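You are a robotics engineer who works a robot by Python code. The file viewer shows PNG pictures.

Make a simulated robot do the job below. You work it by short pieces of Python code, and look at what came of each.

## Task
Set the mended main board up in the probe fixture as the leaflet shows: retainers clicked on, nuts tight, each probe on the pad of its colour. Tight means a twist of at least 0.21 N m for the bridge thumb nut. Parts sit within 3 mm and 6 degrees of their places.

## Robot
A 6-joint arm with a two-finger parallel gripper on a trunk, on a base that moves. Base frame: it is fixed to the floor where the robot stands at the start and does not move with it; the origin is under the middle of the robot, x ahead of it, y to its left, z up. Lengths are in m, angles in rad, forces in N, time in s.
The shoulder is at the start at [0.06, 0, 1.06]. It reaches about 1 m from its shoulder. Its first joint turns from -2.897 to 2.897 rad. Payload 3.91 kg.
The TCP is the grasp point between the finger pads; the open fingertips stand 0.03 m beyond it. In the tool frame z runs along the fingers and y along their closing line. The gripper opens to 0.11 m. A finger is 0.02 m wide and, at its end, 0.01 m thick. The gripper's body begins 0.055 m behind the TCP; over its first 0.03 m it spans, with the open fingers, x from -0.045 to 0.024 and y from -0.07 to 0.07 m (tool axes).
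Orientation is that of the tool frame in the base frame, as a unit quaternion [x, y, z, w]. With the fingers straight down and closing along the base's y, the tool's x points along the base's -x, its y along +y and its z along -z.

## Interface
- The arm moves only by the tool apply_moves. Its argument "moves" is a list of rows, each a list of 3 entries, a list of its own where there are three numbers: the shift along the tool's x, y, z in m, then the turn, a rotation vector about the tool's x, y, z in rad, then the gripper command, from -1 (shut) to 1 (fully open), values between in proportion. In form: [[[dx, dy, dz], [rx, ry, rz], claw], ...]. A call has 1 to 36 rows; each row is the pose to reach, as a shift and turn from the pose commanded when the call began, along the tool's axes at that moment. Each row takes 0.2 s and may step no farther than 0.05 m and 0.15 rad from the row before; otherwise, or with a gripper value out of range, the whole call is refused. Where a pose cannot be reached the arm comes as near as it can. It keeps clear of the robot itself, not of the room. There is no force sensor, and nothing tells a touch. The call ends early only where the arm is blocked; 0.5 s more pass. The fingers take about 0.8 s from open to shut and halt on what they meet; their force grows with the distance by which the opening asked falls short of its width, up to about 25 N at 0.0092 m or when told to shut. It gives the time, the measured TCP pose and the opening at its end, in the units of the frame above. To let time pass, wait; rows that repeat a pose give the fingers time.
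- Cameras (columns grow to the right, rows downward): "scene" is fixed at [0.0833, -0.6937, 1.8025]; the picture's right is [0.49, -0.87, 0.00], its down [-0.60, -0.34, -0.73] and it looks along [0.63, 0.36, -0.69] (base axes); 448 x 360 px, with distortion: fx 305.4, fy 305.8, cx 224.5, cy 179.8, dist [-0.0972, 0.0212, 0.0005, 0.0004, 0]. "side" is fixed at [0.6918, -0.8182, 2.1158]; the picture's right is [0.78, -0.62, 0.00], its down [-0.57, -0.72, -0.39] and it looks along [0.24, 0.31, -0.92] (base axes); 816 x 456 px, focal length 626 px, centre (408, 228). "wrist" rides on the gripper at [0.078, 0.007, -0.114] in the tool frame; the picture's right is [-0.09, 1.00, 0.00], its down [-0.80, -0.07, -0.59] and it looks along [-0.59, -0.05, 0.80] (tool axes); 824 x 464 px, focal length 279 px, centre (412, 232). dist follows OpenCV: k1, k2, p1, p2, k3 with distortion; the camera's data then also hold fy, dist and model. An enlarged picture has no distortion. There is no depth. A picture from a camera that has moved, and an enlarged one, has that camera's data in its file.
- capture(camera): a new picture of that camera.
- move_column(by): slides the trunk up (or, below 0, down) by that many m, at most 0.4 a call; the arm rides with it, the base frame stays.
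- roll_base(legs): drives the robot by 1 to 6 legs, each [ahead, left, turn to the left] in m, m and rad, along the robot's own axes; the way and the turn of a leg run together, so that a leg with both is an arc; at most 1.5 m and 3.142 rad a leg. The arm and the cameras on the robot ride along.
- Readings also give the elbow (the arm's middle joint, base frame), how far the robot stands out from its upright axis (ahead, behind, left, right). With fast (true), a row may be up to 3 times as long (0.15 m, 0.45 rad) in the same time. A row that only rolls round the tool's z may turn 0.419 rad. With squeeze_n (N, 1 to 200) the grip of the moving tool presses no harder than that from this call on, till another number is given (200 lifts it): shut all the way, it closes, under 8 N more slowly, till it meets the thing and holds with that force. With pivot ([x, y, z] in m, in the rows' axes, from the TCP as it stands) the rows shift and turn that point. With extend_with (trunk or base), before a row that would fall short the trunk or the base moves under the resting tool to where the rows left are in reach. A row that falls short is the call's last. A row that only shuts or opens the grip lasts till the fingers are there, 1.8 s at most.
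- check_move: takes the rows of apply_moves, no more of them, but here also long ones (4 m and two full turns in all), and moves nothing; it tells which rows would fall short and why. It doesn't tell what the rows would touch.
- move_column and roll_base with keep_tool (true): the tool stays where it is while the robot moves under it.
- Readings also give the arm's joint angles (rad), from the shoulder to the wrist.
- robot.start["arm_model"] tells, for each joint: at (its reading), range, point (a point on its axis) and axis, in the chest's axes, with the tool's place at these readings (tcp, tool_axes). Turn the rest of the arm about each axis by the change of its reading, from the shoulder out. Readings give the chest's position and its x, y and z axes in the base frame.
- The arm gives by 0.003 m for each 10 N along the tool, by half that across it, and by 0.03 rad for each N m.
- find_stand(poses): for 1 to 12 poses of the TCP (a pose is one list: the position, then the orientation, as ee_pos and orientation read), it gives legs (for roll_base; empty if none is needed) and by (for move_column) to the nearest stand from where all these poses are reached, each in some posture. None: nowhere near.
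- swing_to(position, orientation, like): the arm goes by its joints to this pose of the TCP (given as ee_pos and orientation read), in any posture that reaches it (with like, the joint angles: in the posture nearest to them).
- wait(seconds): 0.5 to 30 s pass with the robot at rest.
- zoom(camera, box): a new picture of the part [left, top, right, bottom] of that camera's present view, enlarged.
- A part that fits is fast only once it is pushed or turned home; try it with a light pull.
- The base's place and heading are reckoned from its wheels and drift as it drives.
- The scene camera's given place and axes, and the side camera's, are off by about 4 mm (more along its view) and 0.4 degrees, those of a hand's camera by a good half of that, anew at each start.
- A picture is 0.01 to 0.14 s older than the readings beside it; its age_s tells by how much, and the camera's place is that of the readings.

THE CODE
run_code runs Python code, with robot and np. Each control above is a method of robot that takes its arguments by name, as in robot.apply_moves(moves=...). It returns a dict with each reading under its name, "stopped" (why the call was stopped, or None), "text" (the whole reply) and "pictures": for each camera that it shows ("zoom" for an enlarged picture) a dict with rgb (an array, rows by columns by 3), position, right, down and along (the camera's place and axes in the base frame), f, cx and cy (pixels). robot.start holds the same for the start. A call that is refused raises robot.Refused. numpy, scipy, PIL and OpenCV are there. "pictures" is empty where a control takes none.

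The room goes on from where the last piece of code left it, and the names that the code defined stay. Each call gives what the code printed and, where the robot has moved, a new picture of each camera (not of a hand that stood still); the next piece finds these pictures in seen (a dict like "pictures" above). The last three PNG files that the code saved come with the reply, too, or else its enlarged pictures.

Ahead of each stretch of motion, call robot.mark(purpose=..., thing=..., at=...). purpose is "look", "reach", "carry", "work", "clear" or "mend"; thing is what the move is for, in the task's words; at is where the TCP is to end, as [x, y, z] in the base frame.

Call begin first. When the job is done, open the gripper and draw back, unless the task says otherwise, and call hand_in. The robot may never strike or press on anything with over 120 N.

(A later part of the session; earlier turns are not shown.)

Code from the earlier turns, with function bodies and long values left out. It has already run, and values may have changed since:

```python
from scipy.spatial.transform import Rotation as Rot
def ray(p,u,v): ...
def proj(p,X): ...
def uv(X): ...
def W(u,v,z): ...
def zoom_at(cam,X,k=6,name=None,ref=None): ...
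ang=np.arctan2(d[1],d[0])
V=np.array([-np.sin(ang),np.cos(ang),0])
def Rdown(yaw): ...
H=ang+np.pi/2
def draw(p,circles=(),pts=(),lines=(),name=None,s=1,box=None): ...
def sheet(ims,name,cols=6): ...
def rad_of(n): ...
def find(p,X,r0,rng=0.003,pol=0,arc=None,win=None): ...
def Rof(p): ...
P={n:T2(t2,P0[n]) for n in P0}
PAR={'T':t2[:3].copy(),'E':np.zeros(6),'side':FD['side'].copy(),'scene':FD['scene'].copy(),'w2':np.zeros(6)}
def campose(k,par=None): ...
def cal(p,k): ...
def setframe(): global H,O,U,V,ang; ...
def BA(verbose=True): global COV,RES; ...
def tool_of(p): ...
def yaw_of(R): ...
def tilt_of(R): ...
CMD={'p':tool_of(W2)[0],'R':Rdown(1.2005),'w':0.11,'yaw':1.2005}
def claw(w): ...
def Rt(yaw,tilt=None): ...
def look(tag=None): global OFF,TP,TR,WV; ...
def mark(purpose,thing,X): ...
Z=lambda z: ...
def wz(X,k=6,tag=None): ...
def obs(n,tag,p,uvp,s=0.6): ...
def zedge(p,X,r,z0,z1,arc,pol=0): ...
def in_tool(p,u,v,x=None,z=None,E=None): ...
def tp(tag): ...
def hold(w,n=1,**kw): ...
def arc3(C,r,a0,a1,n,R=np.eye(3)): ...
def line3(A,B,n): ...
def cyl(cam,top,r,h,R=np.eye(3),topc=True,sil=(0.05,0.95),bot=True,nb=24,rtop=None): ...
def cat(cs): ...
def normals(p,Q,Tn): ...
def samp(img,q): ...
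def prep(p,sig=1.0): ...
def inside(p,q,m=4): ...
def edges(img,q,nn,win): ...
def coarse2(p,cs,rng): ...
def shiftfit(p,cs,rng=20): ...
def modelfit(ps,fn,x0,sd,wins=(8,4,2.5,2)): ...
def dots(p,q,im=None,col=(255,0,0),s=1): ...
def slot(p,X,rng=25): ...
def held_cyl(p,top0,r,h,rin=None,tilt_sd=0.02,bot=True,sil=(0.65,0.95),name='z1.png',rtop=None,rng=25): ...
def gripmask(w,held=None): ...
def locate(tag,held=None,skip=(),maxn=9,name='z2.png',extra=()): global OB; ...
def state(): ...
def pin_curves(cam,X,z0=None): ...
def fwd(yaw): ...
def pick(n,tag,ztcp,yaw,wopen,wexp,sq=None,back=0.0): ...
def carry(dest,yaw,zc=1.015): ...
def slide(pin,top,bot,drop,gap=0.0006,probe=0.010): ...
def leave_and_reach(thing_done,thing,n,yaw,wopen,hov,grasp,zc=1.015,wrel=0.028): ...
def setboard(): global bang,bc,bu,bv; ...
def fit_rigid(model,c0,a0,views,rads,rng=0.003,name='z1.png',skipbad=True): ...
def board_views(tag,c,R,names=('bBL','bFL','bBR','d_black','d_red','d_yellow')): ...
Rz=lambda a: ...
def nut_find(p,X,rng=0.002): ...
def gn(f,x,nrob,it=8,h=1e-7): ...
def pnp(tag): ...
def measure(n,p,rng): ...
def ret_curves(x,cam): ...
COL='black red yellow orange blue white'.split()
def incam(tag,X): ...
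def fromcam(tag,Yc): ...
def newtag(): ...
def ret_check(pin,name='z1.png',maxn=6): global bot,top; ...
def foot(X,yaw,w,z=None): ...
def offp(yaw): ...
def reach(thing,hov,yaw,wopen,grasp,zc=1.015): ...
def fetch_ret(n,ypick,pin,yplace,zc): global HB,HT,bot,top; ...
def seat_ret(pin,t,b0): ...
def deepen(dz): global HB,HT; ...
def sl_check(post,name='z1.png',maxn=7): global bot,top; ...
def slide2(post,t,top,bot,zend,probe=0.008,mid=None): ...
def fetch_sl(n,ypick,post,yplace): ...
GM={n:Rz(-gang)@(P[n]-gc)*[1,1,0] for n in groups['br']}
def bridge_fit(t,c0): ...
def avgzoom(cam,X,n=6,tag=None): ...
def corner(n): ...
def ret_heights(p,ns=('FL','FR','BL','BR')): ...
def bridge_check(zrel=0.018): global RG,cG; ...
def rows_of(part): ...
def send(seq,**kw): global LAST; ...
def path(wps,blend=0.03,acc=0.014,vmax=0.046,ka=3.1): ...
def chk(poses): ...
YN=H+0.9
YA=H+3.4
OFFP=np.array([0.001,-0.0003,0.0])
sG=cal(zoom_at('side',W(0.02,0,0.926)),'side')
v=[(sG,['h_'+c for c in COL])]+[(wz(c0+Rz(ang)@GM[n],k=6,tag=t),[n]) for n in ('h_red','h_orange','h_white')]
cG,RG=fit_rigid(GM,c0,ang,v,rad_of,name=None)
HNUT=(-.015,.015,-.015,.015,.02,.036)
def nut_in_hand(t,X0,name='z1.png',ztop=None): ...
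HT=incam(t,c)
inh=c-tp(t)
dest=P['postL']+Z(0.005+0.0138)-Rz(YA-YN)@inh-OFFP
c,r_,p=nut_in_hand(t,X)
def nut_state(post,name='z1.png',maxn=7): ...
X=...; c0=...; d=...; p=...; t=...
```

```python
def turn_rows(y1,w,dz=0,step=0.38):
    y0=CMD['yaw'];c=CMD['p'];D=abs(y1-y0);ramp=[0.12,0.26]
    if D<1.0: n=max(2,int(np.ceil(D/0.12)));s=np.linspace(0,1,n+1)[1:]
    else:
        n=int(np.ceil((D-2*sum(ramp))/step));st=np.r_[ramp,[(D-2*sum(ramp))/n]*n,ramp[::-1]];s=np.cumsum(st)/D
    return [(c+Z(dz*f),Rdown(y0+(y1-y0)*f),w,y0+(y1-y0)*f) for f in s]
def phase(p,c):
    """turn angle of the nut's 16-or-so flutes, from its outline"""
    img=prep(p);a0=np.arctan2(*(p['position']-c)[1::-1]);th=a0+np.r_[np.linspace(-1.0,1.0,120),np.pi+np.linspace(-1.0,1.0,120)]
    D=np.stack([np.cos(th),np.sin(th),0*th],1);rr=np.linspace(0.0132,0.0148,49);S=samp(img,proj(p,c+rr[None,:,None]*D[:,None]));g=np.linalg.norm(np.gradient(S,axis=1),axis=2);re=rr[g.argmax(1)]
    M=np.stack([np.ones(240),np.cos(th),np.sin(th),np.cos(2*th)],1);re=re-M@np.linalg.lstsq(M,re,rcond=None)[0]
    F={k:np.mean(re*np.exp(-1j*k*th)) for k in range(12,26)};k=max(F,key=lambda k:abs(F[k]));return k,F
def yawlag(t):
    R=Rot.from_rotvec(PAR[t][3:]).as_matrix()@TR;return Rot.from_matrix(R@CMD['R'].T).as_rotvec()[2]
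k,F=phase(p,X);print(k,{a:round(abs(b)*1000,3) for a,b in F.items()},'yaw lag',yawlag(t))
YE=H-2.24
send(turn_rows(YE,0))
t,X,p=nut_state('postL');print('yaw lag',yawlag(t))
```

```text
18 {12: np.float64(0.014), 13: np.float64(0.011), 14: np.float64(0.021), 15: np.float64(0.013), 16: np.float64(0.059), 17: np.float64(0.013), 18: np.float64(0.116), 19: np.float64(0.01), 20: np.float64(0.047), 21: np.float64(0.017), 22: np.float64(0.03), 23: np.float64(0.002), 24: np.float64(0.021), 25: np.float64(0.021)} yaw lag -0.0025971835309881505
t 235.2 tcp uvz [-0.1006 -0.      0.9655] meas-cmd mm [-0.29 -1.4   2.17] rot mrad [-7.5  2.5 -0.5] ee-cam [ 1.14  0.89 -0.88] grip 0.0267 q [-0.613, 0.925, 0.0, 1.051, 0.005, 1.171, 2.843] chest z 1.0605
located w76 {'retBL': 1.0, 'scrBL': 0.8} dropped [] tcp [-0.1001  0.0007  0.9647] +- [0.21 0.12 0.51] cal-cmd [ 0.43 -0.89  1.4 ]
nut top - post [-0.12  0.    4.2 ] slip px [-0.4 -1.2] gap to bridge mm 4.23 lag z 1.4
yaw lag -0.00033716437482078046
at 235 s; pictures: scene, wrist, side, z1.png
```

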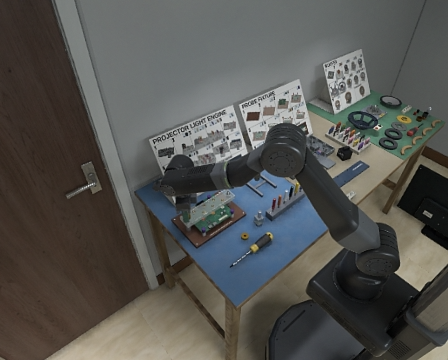

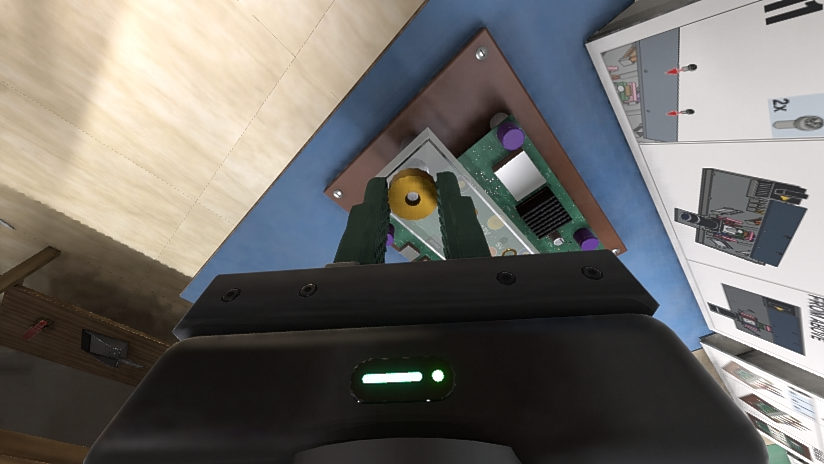

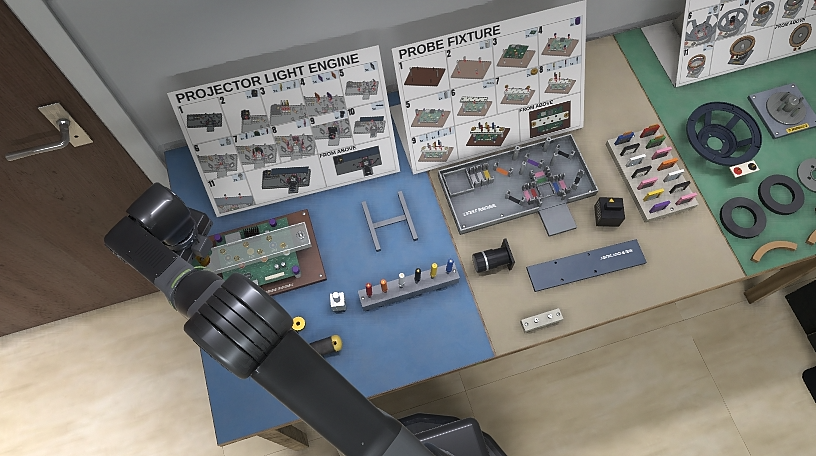

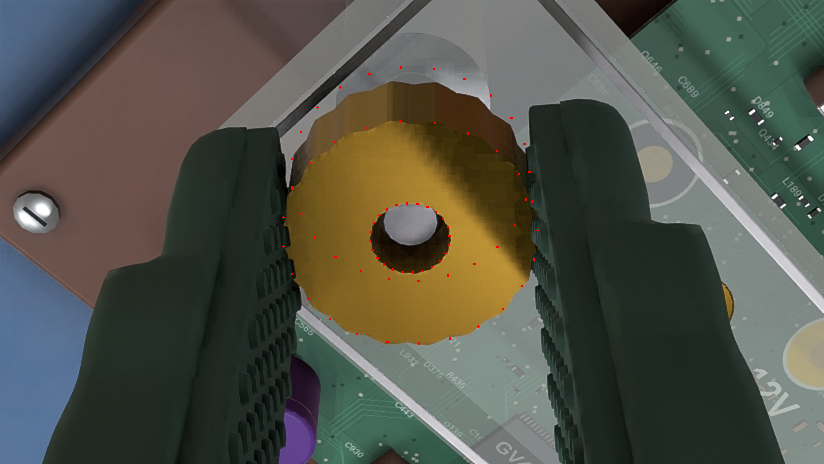

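```python
PITCH=0.00125
def nut_top(t,post):
    """nut top from its bore's rim, taking it to be on the post's axis"""
    p=wz(TP+Z(-0.024),k=5,tag=t);X0=np.r_[P[post][:2],tp(t)[2]-0.0208]
    c,r_,e,k=find(p,X0,0.00437,0.002,win=0.0005);o,d=ray(p,*proj(p,c));s=((P[post]-o)[:2]@d[:2])/(d[:2]@d[:2]);X=o+s*d
    k,F=phase(p,X);return X,np.angle(F[18])/18,abs(F[18]),p
def report(post,name='z1.png'):
    t=newtag();look(t);locate(t,held=HNUT,skip=[post],name=None,maxn=7)
    X,ph,amp,p=nut_top(t,post);rel=((-ph-CMD['yaw'])*18+np.pi)%(2*np.pi)-np.pi
    print('nut top over post mm',round((X[2]-P[post][2])*1000,2),'tcp over nut',round((tp(t)[2]-X[2])*1000,2),'flute in hand deg',round(np.degrees(rel/18),1),'flute in room deg',round(np.degrees(-ph),1),'amp',round(amp*1000,2),'yaw lag mrad',round(yawlag(t)*1000,1))
    draw(p,[(X,0.00437),(X,0.014),(P[post],0.003)],name=name);return t,X
def regrip(ya,zcmd,xy=None):
    hold(0.038);rows=turn_rows(ya,0.038,dz=zcmd-CMD['p'][2]);
    if xy is not None:
        d=np.r_[xy,0];rows=[(p+d*(i+1)/len(rows),R,w,y) for i,(p,R,w,y) in enumerate(rows)]
    send(rows,fast=True) if xy is not None or abs(zcmd-CMD['p'][2])>1e-6 else send(rows);hold(0.0)
X,ph,amp,p=nut_top(t,'postL');print((X[2]-P['postL'][2])*1000,np.degrees(((-ph-CMD['yaw'])*18+np.pi)%(2*np.pi)-np.pi)/18)
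ztop=P['postL'][2]+0.0041
for i in range(2):
    regrip(YA,ztop+0.0210)
    if i==0: t,X=report('postL',name='z2.png')
    dz=-PITCH*(YA-YE)/(2*np.pi);send(turn_rows(YE,0,dz=dz),fast=True);ztop+=dz
    t,X=report('postL')
```

```text
3.8026301004145946 3.0799993359813906
t 240.5 tcp uvz [-0.0998  0.0012  0.9651] meas-cmd mm [ 0.9  -0.57  0.26] rot mrad [2.1 0.6 0.9] ee-cam [-0.84  1.16  0.42] grip 0.0266 q [-0.613, 0.922, 0.0, 1.058, 0.0, 1.159, -2.794] chest z 1.0606
located w77 {'d_black2': 0.3, 'd_yellow2': 0.3, 'd_orange2': 0.2, 'retBL': 0.8, 'd_blue2': 0.1, 'd_white2': 0.3, 'postR': 0.3} dropped [] tcp [-0.0999  0.0014  0.965 ] +- [0.09 0.12 0.21] cal-cmd [ 0.9  -0.39  0.22]
nut top over post mm 3.8 tcp over nut 21.52 flute in hand deg -0.2 flute in room deg 3.8 amp 0.12 yaw lag mrad 0.2
t 244.7 tcp uvz [-0.1023  0.0007  0.9649] meas-cmd mm [-1.57 -0.13  1.22] rot mrad [-6.8  3.1 -3.7] ee-cam [ 1.43 -0.58 -1.62] grip 0.0266 q [-0.613, 0.925, 0.0, 1.052, 0.005, 1.169, 2.848] chest z 1.0606
located w78 {'retBL': 0.9, 'scrBL': 1.0} dropped [] tcp [-0.1006  0.001   0.9643] +- [0.22 0.12 0.5 ] cal-cmd [ 0.13 -0.44  0.62]
nut top over post mm 2.87 tcp over nut 21.73 flute in hand deg -2.4 flute in room deg -1.5 amp 0.11 yaw lag mrad -3.7
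t 254.7 tcp uvz [-0.0998  0.0003  0.9616] meas-cmd mm [ 0.54 -1.42 -0.97] rot mrad [-2.2  2.7 -6.9] ee-cam [0.21 0.41 1.59] grip 0.027 q [-0.613, 0.923, 0.0, 1.061, 0.003, 1.157, 2.852] chest z 1.0606
located w79 {'retBL': 0.4, 'scrBL': 0.3} dropped [] tcp [-0.0998  0.0007  0.9622] +- [0.21 0.12 0.49] cal-cmd [ 0.77 -1.01 -0.43]
nut top over post mm 0.97 tcp over nut 21.46 flute in hand deg -6.5 flute in room deg -5.7 amp 0.1 yaw lag mrad -6.8
at 255 s; pictures: scene, wrist, side, z2.png, z1.png
```

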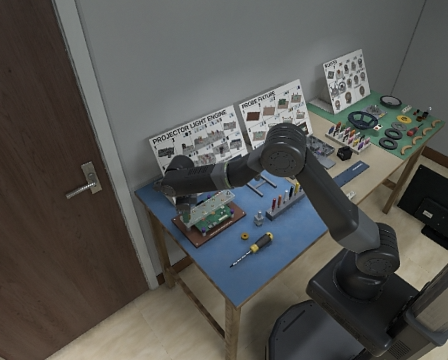

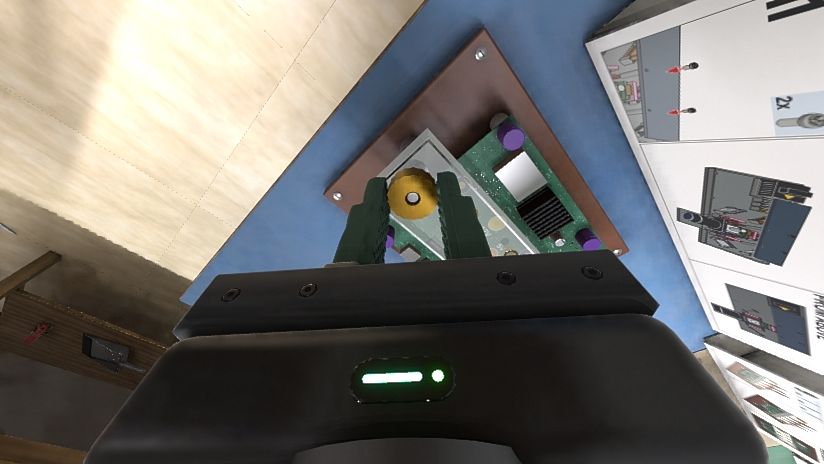

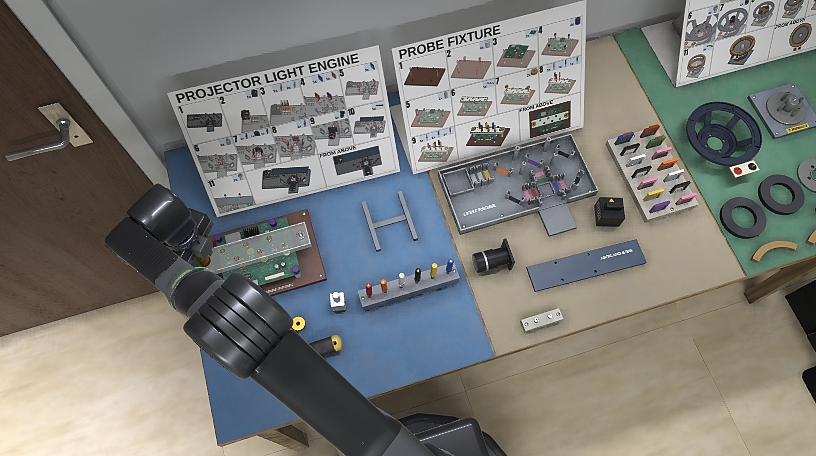

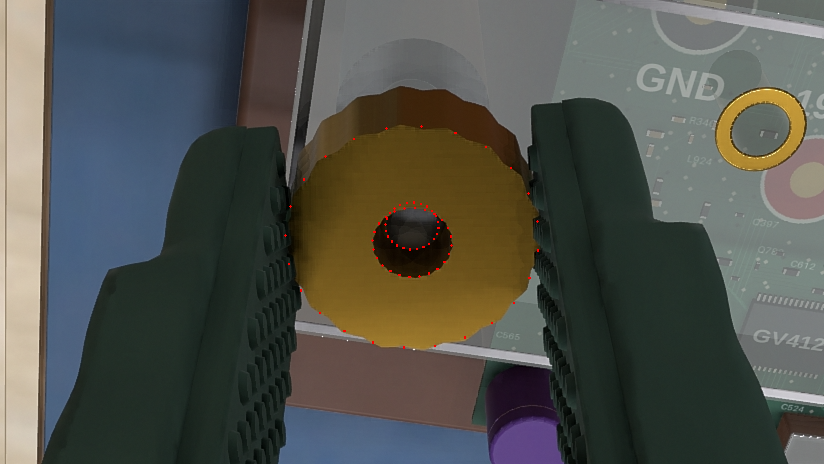

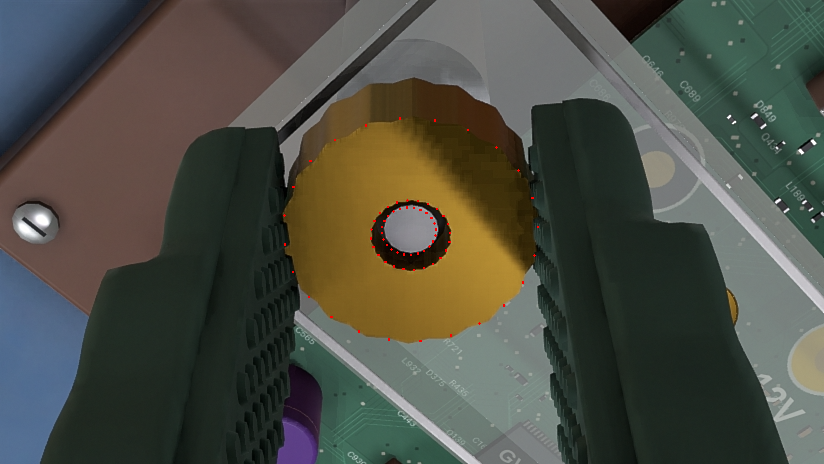

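```python
def rel_height(p,X,post):
    c,r_,e,k=find(p,P[post],0.003,0.0012,win=0.0003);e=proj(p,P[post]+Z(0.001))-proj(p,P[post]);d=proj(p,X)-proj(p,c)
    return d@e/(e@e),k,r_
def report(post,name='z1.png'):
    t=newtag();look(t);locate(t,held=HNUT,skip=[post],name=None,maxn=7)
    X,ph,amp,p=nut_top(t,post);rel=((-ph-CMD['yaw'])*18+np.pi)%(2*np.pi)-np.pi;h,k,r_=rel_height(p,X,post)
    print('>> nut top over post mm',round((X[2]-P[post][2])*1000,2),'direct',round(h,2),round(k,2),'tcp over nut',round((tp(t)[2]-X[2])*1000,2),'flute in hand deg',round(np.degrees(rel/18),1),'flute in room deg',round(np.degrees(-ph),1),'amp',round(amp*1000,2),'yaw lag mrad',round(yawlag(t)*1000,1))
    draw(p,[(X,0.00437),(X,0.014)],name=name);return t,X
X,ph,amp,p=nut_top(t,'postL');print(rel_height(p,X,'postL'))
regrip(YA,P['postL'][2]+0.0015+0.0212)
t,X=report('postL',name='z2.png')
dz=-PITCH*(YA-YE)/(2*np.pi);send(turn_rows(YE,0,dz=dz),fast=True)
t,X=report('postL')
```

```text
(np.float64(1.555025172239374), 1.0, np.float64(0.0029835005839933637))
t 260.0 tcp uvz [-0.1    -0.0005  0.9621] meas-cmd mm [ 0.07 -2.11 -0.31] rot mrad [ 0.5  0.7 -1.9] ee-cam [0.58 2.6  0.19] grip 0.0269 q [-0.613, 0.923, 0.0, 1.061, 0.0, 1.155, -2.793] chest z 1.0606
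located w80 {'d_black2': 0.3, 'd_red2': 0.1, 'd_yellow2': 0.3, 'd_orange2': 0.2, 'retBL': 1.0, 'd_blue2': 0.2, 'd_white2': 0.1} dropped [] tcp [-0.0997  0.0007  0.9624] +- [0.1  0.13 0.24] cal-cmd [ 0.81 -1.11 -0.05]
>> nut top over post mm 1.62 direct 1.57 1.0 tcp over nut 21.03 flute in hand deg 9.4 flute in room deg -6.7 amp 0.11 yaw lag mrad -2.2
t 263.8 tcp uvz [-0.1003  0.0009  0.9619] meas-cmd mm [ 0.34 -0.67  0.58] rot mrad [-4.4  1.9 -1.2] ee-cam [ 0.52  0.26 -0.68] grip 0.0269 q [-0.613, 0.925, 0.0, 1.059, 0.003, 1.159, 2.845] chest z 1.0605
located w81 {'retBL': 0.5, 'scrBL': 0.5, 'scrFL': 0.1} dropped [] tcp [-0.1001  0.0008  0.9611] +- [0.14 0.11 0.25] cal-cmd [ 0.51 -0.88 -0.16]
>> nut top over post mm 0.3 direct 0.42 1.0 tcp over nut 21.12 flute in hand deg -9.3 flute in room deg -8.5 amp 0.11 yaw lag mrad -1.0
at 264 s; pictures: scene, wrist, side, z2.png, z1.png
```

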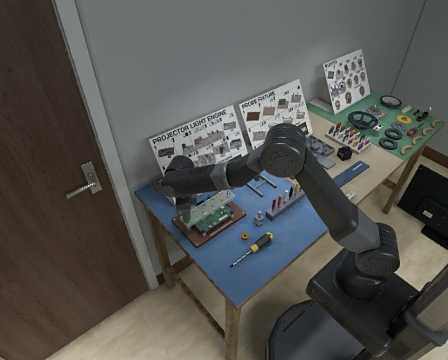

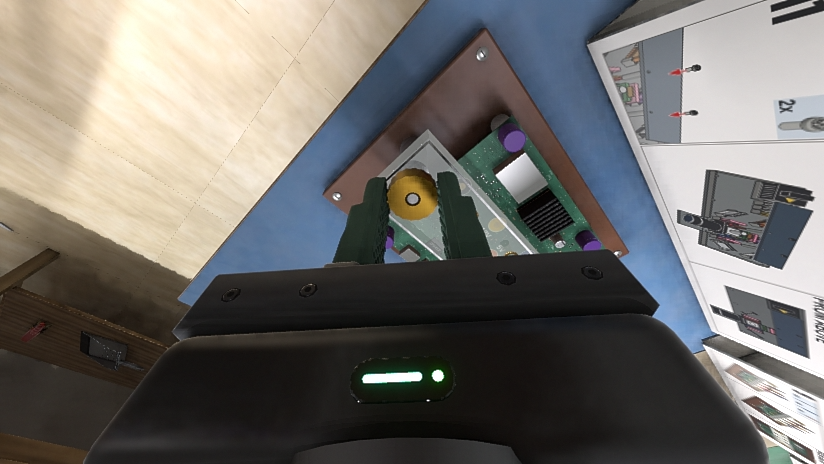

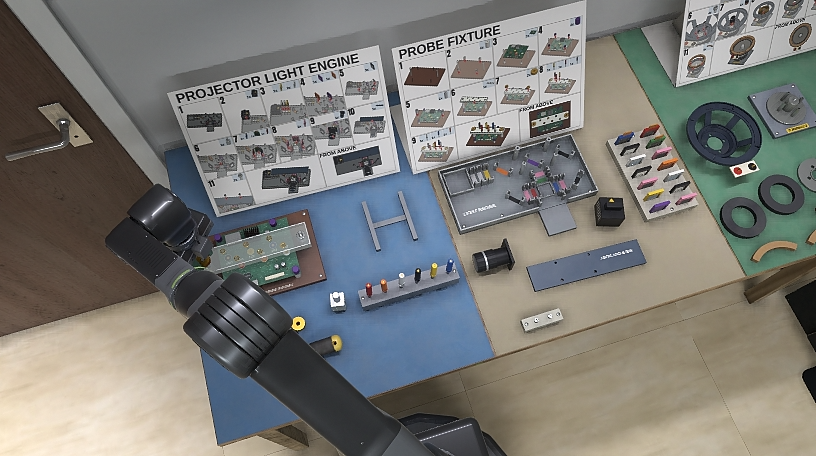

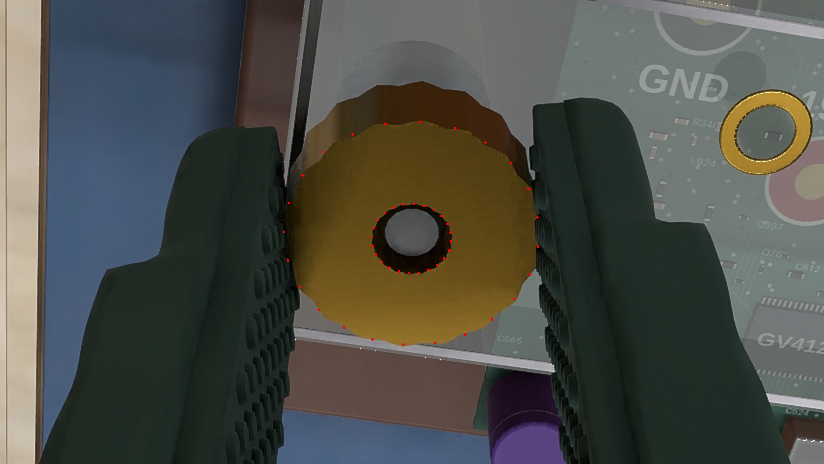

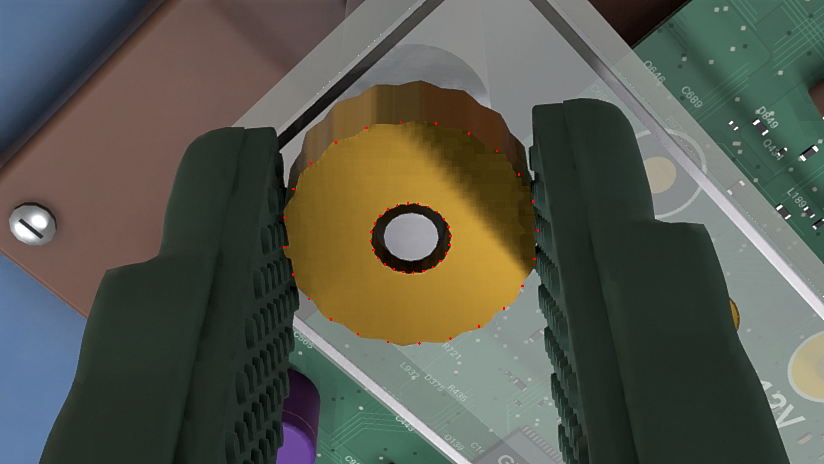

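```python
Y5=H+2.2
regrip(Y5,P['postL'][2]+0.0004+0.0212)
t,X=report('postL',name=None)
send(turn_rows(Y5-1.9,0,dz=-0.0004),fast=True)
t,X=report('postL',name=None)
send(turn_rows(CMD['yaw']-0.26,0))
t,X=report('postL')
```

```text
t 268.6 tcp uvz [-0.0992  0.0002  0.9608] meas-cmd mm [ 1.07 -1.72 -0.53] rot mrad [-7.1  0.6 -2.6] ee-cam [ 0.28  1.1  -0.09] grip 0.0263 q [-0.611, 0.927, 0.0, 1.059, 0.002, 1.159, -1.595] chest z 1.0606
located w82 {'d_black2': 0.4, 'd_red2': 0.1, 'retBL': 0.7, 'retFL': 0.7, 'scrBL': 0.6, 'nut1': 0.7} dropped [] tcp [-0.0992  0.0003  0.9608] +- [0.09 0.09 0.18] cal-cmd [ 1.14 -1.59 -0.53]
>> nut top over post mm 0.21 direct 0.43 0.99 tcp over nut 20.86 flute in hand deg -3.9 flute in room deg -8.7 amp 0.11 yaw lag mrad -1.8
t 270.4 tcp uvz [-0.1012  0.0003  0.9601] meas-cmd mm [-0.68 -0.88 -0.83] rot mrad [-7.   0.5  0.4] ee-cam [ 0.93 -1.94  0.7 ] grip 0.0263 q [-0.613, 0.927, 0.0, 1.059, 0.002, 1.161, 0.305] chest z 1.0592
located w83 {'d_black2': 0.4, 'd_red2': 0.3, 'd_yellow2': 0.1, 'd_orange2': 0.4, 'retFL': 1.6, 'd_blue2': 0.3, 'd_white2': 0.4} dropped [] tcp [-0.1003 -0.0005  0.9605] +- [0.1  0.11 0.21] cal-cmd [-0.14 -1.97 -0.45]
>> nut top over post mm 0.05 direct 0.04 1.0 tcp over nut 20.71 flute in hand deg -4.2 flute in room deg 2.2 amp 0.12 yaw lag mrad 1.5
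t 271.3 tcp uvz [-0.1013  0.0005  0.9594] meas-cmd mm [-0.8  -0.69 -1.53] rot mrad [-10.6   2.8  -1.4] ee-cam [ 0.85 -1.92  1.3 ] grip 0.0263 q [-0.613, 0.929, 0.0, 1.056, 0.005, 1.166, 0.565] chest z 1.0591
located w84 {'d_red2': 0.5, 'd_yellow2': 0.1, 'd_orange2': 0.3, 'retFL': 2.0, 'd_blue2': 0.5, 'd_white2': 0.6, 'scrBL': 0.5} dropped [] tcp [-0.1004 -0.0002  0.9605] +- [0.12 0.1  0.19] cal-cmd [-0.15 -1.61 -0.44]
>> nut top over post mm 0.23 direct -0.0 1.0 tcp over nut 20.54 flute in hand deg -4.0 flute in room deg 7.4 amp 0.11 yaw lag mrad -0.3
at 271 s; pictures: scene, wrist, side, z1.png
```

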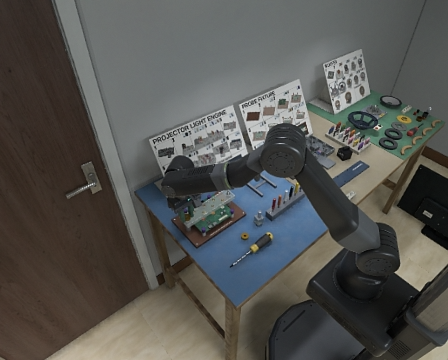

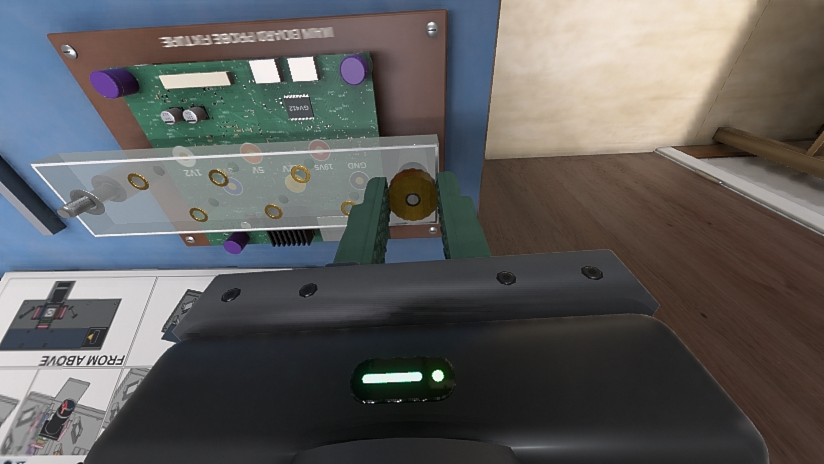

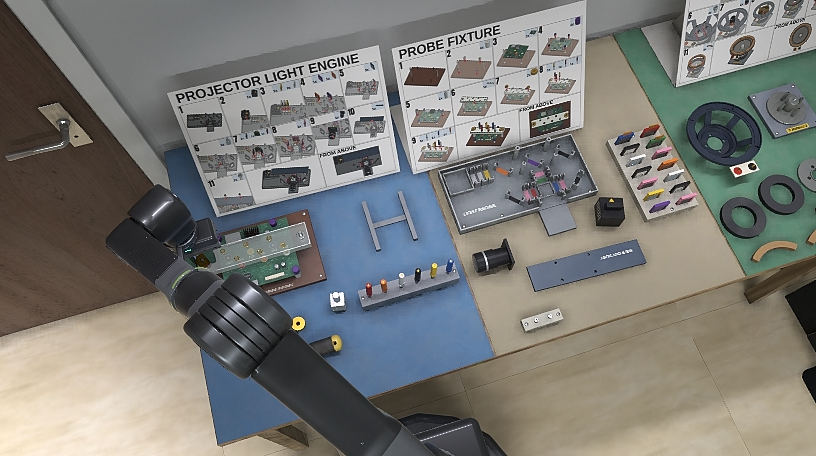

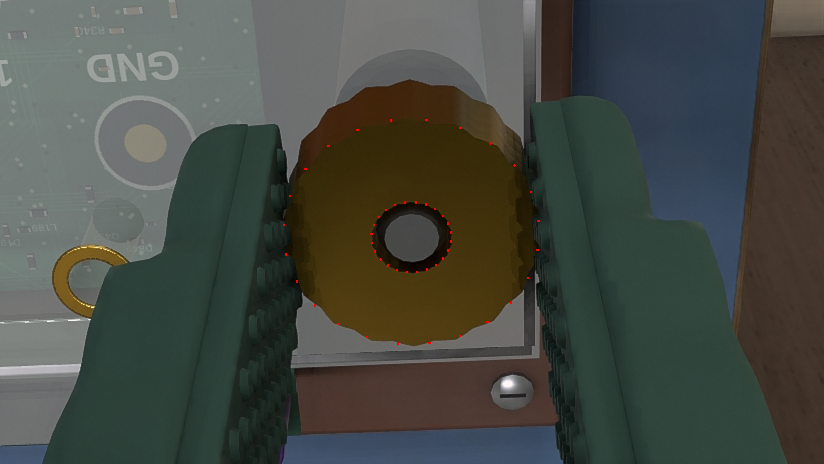

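```python
for i in range(2):
    send(turn_rows(CMD['yaw']-0.26,0))
    t,X=report('postL')
    if yawlag(t)>0.005: break
```

```text
t 272.3 tcp uvz [-0.1005  0.0006  0.9598] meas-cmd mm [-0.   -0.87 -1.14] rot mrad [-7.   2.6  2.8] ee-cam [-0.04 -1.74  0.91] grip 0.0263 q [-0.613, 0.927, 0.0, 1.059, 0.005, 1.159, 0.82] chest z 1.0592
located w85 {'d_red2': 0.4, 'd_yellow2': 0.2, 'd_orange2': 0.2, 'retFL': 1.5, 'd_blue2': 0.2, 'd_white2': 0.4, 'postR': 0.2} dropped [] tcp [-0.1005 -0.0001  0.9603] +- [0.12 0.1  0.22] cal-cmd [-0.23 -1.57 -0.59]
>> nut top over post mm -0.04 direct -0.06 1.0 tcp over nut 20.65 flute in hand deg -4.0 flute in room deg -7.5 amp 0.11 yaw lag mrad 4.0
t 273.2 tcp uvz [-0.1012  0.0005  0.9608] meas-cmd mm [-0.61 -0.75 -0.16] rot mrad [-7.   7.2  2.9] ee-cam [ 0.46 -1.57 -0.16] grip 0.0263 q [-0.611, 0.929, 0.0, 1.058, 0.009, 1.161, 1.079] chest z 1.0592
located w86 {'d_red2': 0.2, 'd_orange2': 0.4, 'retBL': 0.5, 'retFL': 1.6, 'd_blue2': 0.4, 'd_white2': 0.7, 'scrFL': 0.8} dropped [] tcp [-0.1005  0.0001  0.9605] +- [0.11 0.1  0.17] cal-cmd [-0.1  -1.37 -0.39]
>> nut top over post mm 0.15 direct -0.11 0.97 tcp over nut 20.66 flute in hand deg -3.6 flute in room deg -1.9 amp 0.11 yaw lag mrad 4.3
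at 273 s; pictures: scene, wrist, side, z1.png
```

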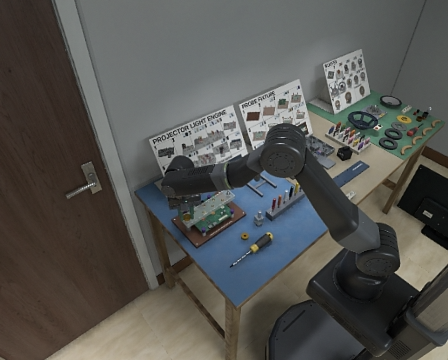

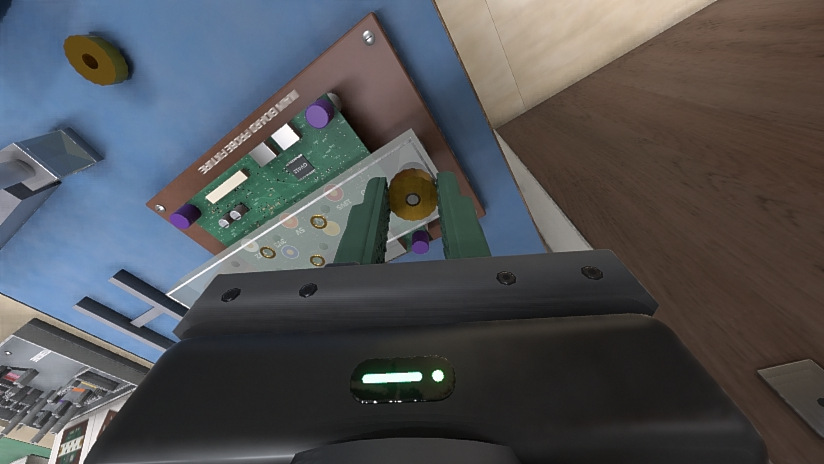

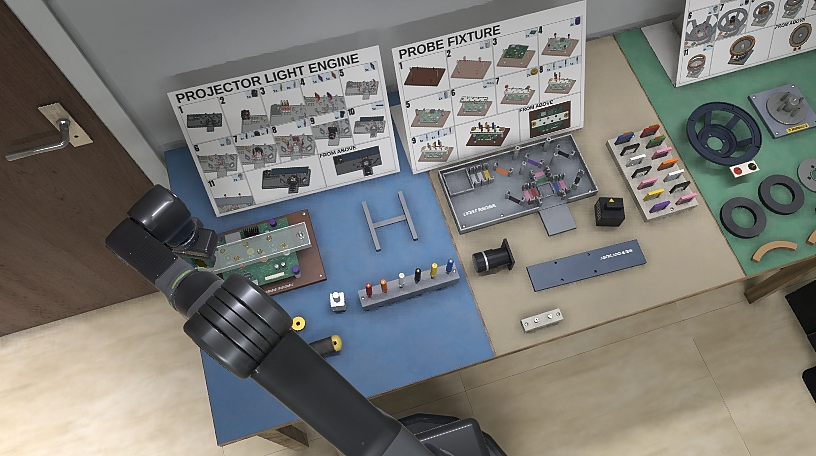

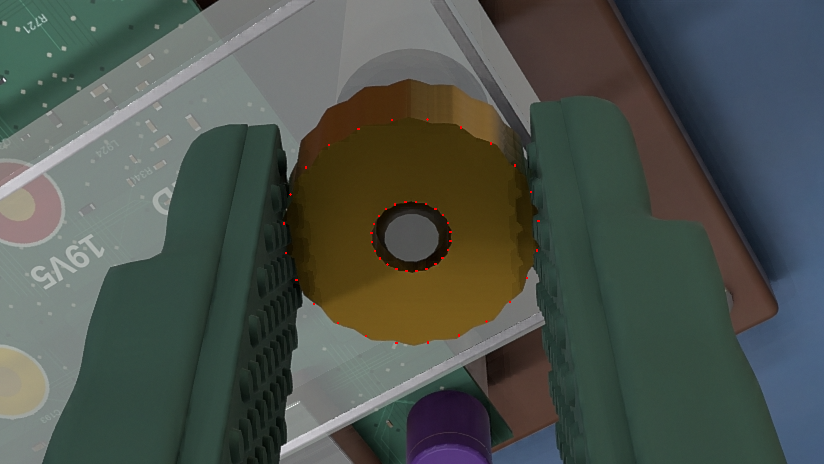

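```python
for i in range(2):
    send(turn_rows(CMD['yaw']-0.26,0))
    t,X=report('postL')
    if yawlag(t)>0.012: break
```

```text
t 274.3 tcp uvz [-0.1007  0.001   0.9591] meas-cmd mm [ 0.01 -0.4  -1.87] rot mrad [-3.6  2.5  4.3] ee-cam [ 0.74 -1.22  1.65] grip 0.0265 q [-0.611, 0.927, 0.0, 1.061, 0.005, 1.155, 1.339] chest z 1.0596
located w87 {'retFL': 0.5, 'scrFL': 0.1, 'nut1': 0.5, 'scrFR': 0.5} dropped [] tcp [-0.0999  0.0008  0.9601] +- [0.14 0.12 0.3 ] cal-cmd [ 0.7  -0.9  -0.83]
>> nut top over post mm -0.41 direct -0.14 1.0 tcp over nut 20.78 flute in hand deg 0.9 flute in room deg 7.7 amp 0.11 yaw lag mrad 5.3
t 275.2 tcp uvz [-0.0991  0.0003  0.9613] meas-cmd mm [ 1.28 -1.67  0.4 ] rot mrad [-2.6 -1.4  0.8] ee-cam [ 0.57 -0.04 -0.43] grip 0.0271 q [-0.613, 0.927, 0.0, 1.061, -0.002, 1.155, 1.606] chest z 1.0596
located w88 {'retFL': 0.5, 'scrBL': 0.7, 'scrFL': 0.7, 'nut1': 0.9} dropped [] tcp [-0.0992  0.0011  0.9605] +- [0.13 0.12 0.21] cal-cmd [ 1.44 -0.9  -0.46]
>> nut top over post mm -0.15 direct -0.11 1.0 tcp over nut 20.89 flute in hand deg -4.4 flute in room deg 7.5 amp 0.11 yaw lag mrad 2.0
at 275 s; pictures: scene, wrist, side, z1.png
```

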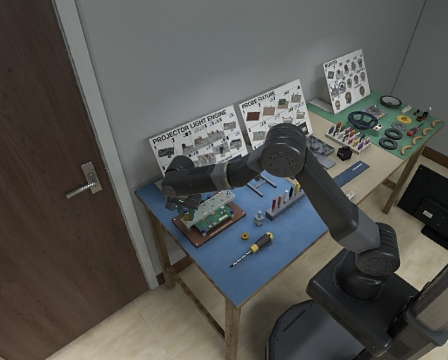

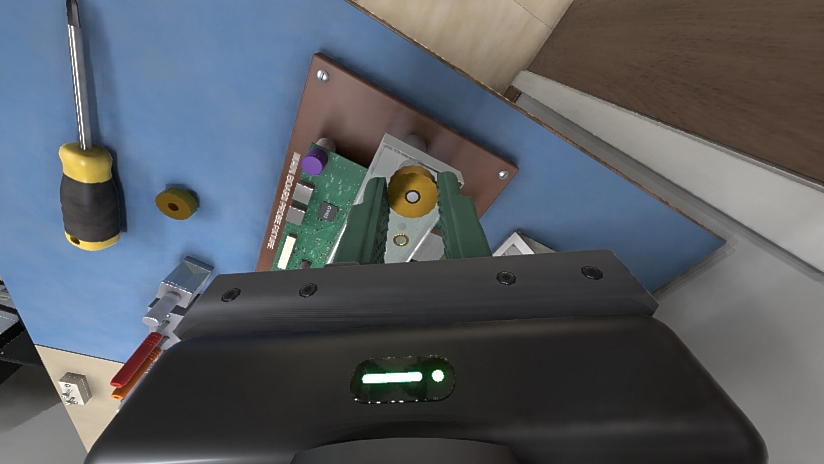

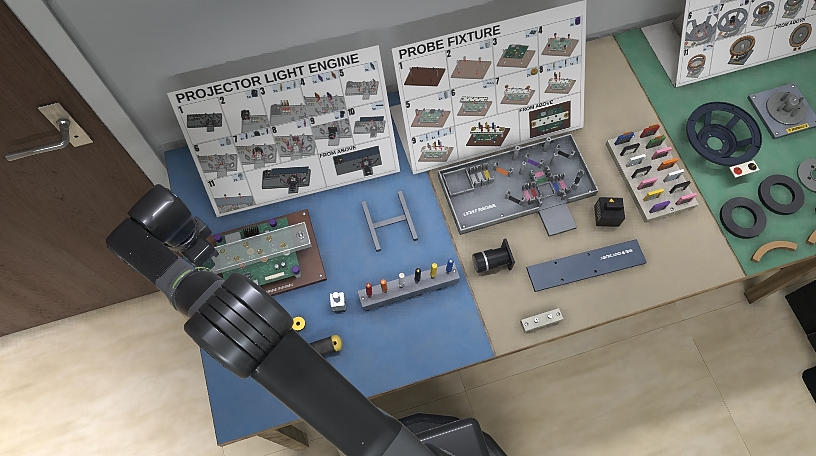

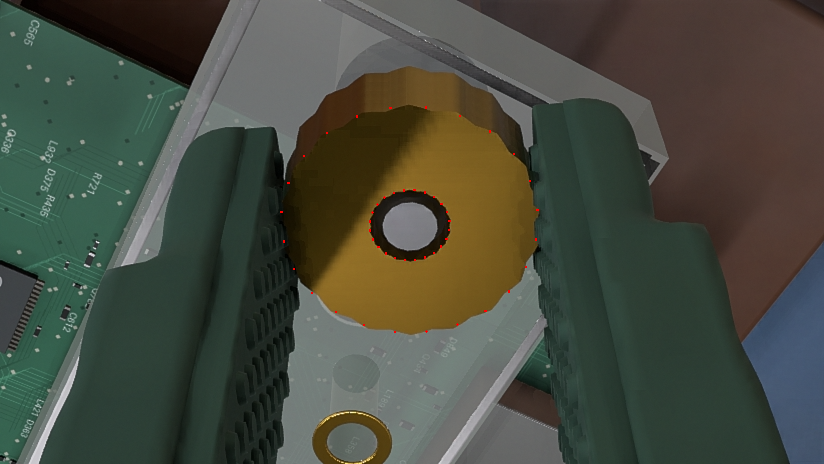

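```python
for i in range(3):
    y=CMD['yaw']-0.012;send([(CMD['p'],Rdown(y),0,y)])
    t,X=report('postL');print('   hand yaw mrad',round((CMD['yaw']+yawlag(t)-H)*1000,1))
```

```text
t 275.5 tcp uvz [-0.0988  0.0008  0.9609] meas-cmd mm [ 1.72 -1.26 -0.06] rot mrad [-5.1 -4.7  6.3] ee-cam [ 0.04 -0.35 -0.06] grip 0.0269 q [-0.613, 0.929, 0.0, 1.058, -0.002, 1.161, 1.614] chest z 1.0596
located w89 {'retFL': 0.6, 'scrBL': 0.2, 'scrFL': 0.2, 'nut1': 0.0} dropped [] tcp [-0.0994  0.001   0.9604] +- [0.13 0.12 0.21] cal-cmd [ 1.18 -0.85 -0.5 ]
>> nut top over post mm -0.48 direct -0.11 1.0 tcp over nut 21.17 flute in hand deg -3.5 flute in room deg 7.6 amp 0.11 yaw lag mrad 6.0
   hand yaw mrad -1006.0
t 275.9 tcp uvz [-0.0997  0.0011  0.9602] meas-cmd mm [ 0.92 -0.71 -0.71] rot mrad [-5.9 -1.6 -0.5] ee-cam [ 1.04 -1.01  0.68] grip 0.0268 q [-0.613, 0.929, 0.0, 1.059, 0.0, 1.157, 1.63] chest z 1.0596
located w90 {'retFL': 0.6, 'scrBL': 0.5, 'scrFL': 0.6, 'nut1': 0.9} dropped [] tcp [-0.0991  0.0013  0.9604] +- [0.13 0.12 0.21] cal-cmd [ 1.57 -0.66 -0.54]
>> nut top over post mm -0.23 direct -0.12 1.0 tcp over nut 20.89 flute in hand deg -2.9 flute in room deg 7.6 amp 0.11 yaw lag mrad 0.4
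   hand yaw mrad -1023.6
t 276.3 tcp uvz [-0.0985  0.0014  0.96  ] meas-cmd mm [ 2.2  -0.83 -0.93] rot mrad [-6.6 -2.6  2.1] ee-cam [-0.25 -0.79  0.9 ] grip 0.0268 q [-0.613, 0.929, 0.0, 1.058, 0.0, 1.162, 1.639] chest z 1.0595
located w91 {'retFL': 0.5, 'scrBL': 0.6, 'scrFL': 0.4, 'nut1': 0.7} dropped [] tcp [-0.0991  0.0012  0.9604] +- [0.13 0.12 0.21] cal-cmd [ 1.54 -0.78 -0.53]
>> nut top over post mm -0.29 direct -0.14 1.0 tcp over nut 20.96 flute in hand deg -2.3 flute in room deg 7.5 amp 0.11 yaw lag mrad 3.0
   hand yaw mrad -1033.0
at 276 s; pictures: scene, wrist, side, z1.png
```

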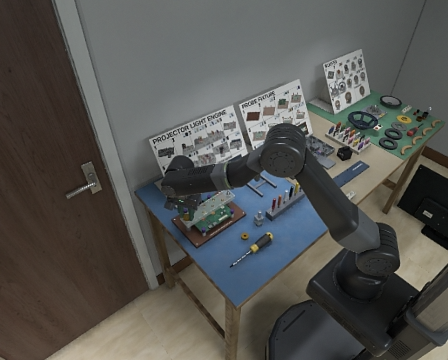

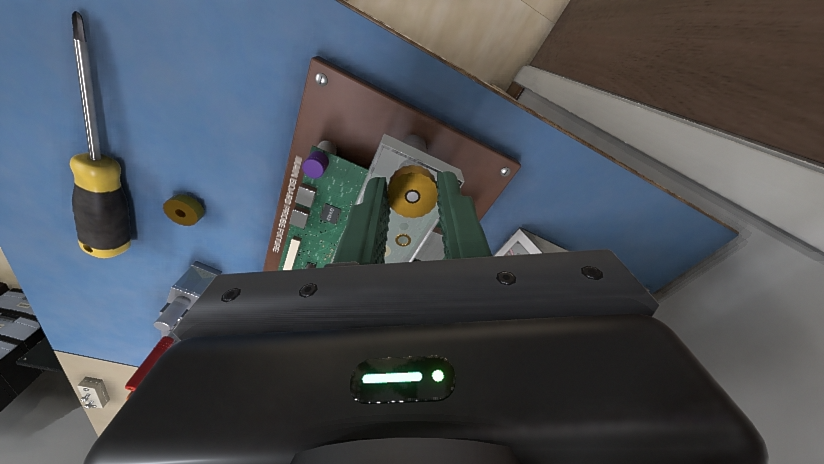

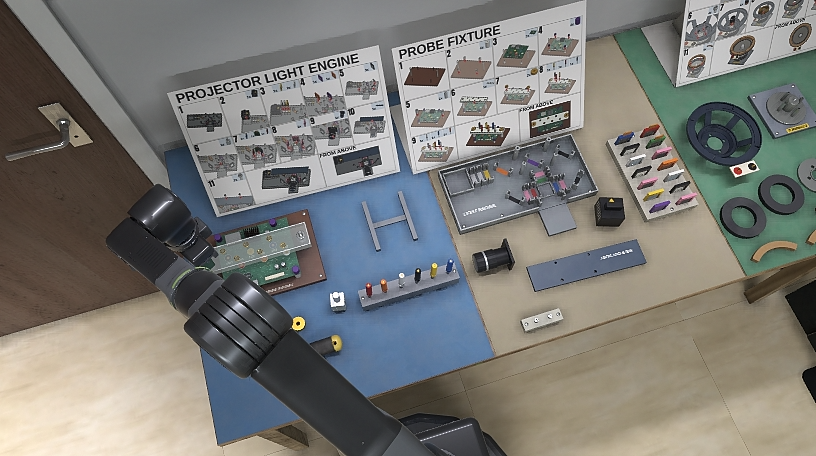

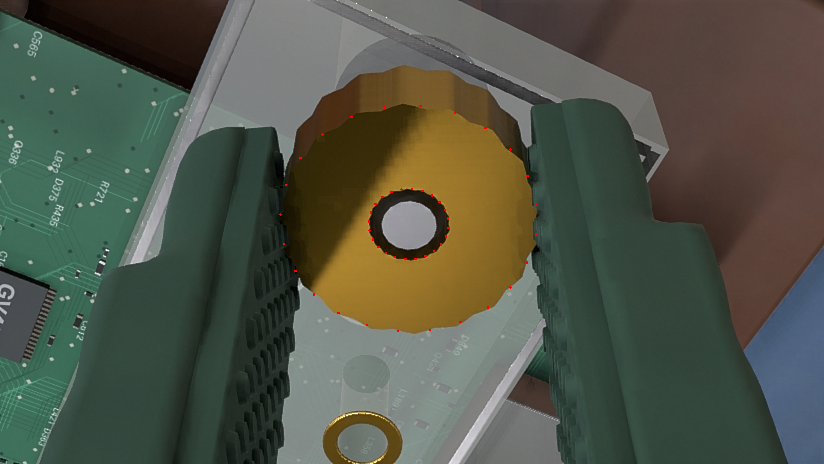

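```python
send(turn_rows(CMD['yaw']-0.17,0));t,X=report('postL',name=None)
for i in range(2):
    y=CMD['yaw']-0.03;send([(CMD['p'],Rdown(y),0,y)])
    t,X=report('postL')
```

```text
t 277.0 tcp uvz [-0.0986  0.002   0.9601] meas-cmd mm [ 2.35 -0.27 -0.87] rot mrad [-6.5 -2.2  6.4] ee-cam [-0.1  -1.45  1.05] grip 0.0266 q [-0.611, 0.929, 0.0, 1.056, 0.0, 1.164, 1.805] chest z 1.0596
located w92 {'retFL': 0.5, 'scrBL': 0.1, 'scrFL': 0.2, 'nut1': 0.6} dropped [] tcp [-0.0987  0.001   0.9607] +- [0.13 0.13 0.21] cal-cmd [ 1.84 -1.1  -0.26]
>> nut top over post mm -0.31 direct -0.14 1.0 tcp over nut 21.25 flute in hand deg 7.4 flute in room deg 7.4 amp 0.11 yaw lag mrad 6.2
t 277.4 tcp uvz [-0.0981  0.0015  0.9613] meas-cmd mm [ 2.64 -0.88  0.4 ] rot mrad [-6.8 -0.3  8.5] ee-cam [-0.39 -0.93 -0.22] grip 0.0267 q [-0.611, 0.929, 0.0, 1.058, 0.002, 1.161, 1.831] chest z 1.0596
located w93 {'retFL': 0.6, 'scrBL': 0.2, 'scrFL': 0.5, 'nut1': 0.1} dropped [] tcp [-0.0988  0.0011  0.9607] +- [0.13 0.13 0.21] cal-cmd [ 1.82 -1.01 -0.26]
>> nut top over post mm -0.4 direct -0.13 1.0 tcp over nut 21.34 flute in hand deg 8.2 flute in room deg 6.5 amp 0.11 yaw lag mrad 8.7
t 277.8 tcp uvz [-0.0986  0.0012  0.9602] meas-cmd mm [ 2.06 -0.96 -0.76] rot mrad [-5.8  4.4 11.6] ee-cam [ 0.2  -0.95  0.94] grip 0.0267 q [-0.611, 0.927, 0.0, 1.059, 0.005, 1.157, 1.857] chest z 1.0596
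located w94 {'retFL': 0.7, 'scrBL': 0.4, 'scrFL': 0.2, 'nut1': 0.3} dropped [] tcp [-0.0987  0.0011  0.9606] +- [0.13 0.13 0.21] cal-cmd [ 1.95 -1.04 -0.34]
>> nut top over post mm -0.24 direct -0.12 1.0 tcp over nut 21.09 flute in hand deg 9.3 flute in room deg 5.9 amp 0.11 yaw lag mrad 11.5
at 278 s; pictures: scene, wrist, side, z1.png
```

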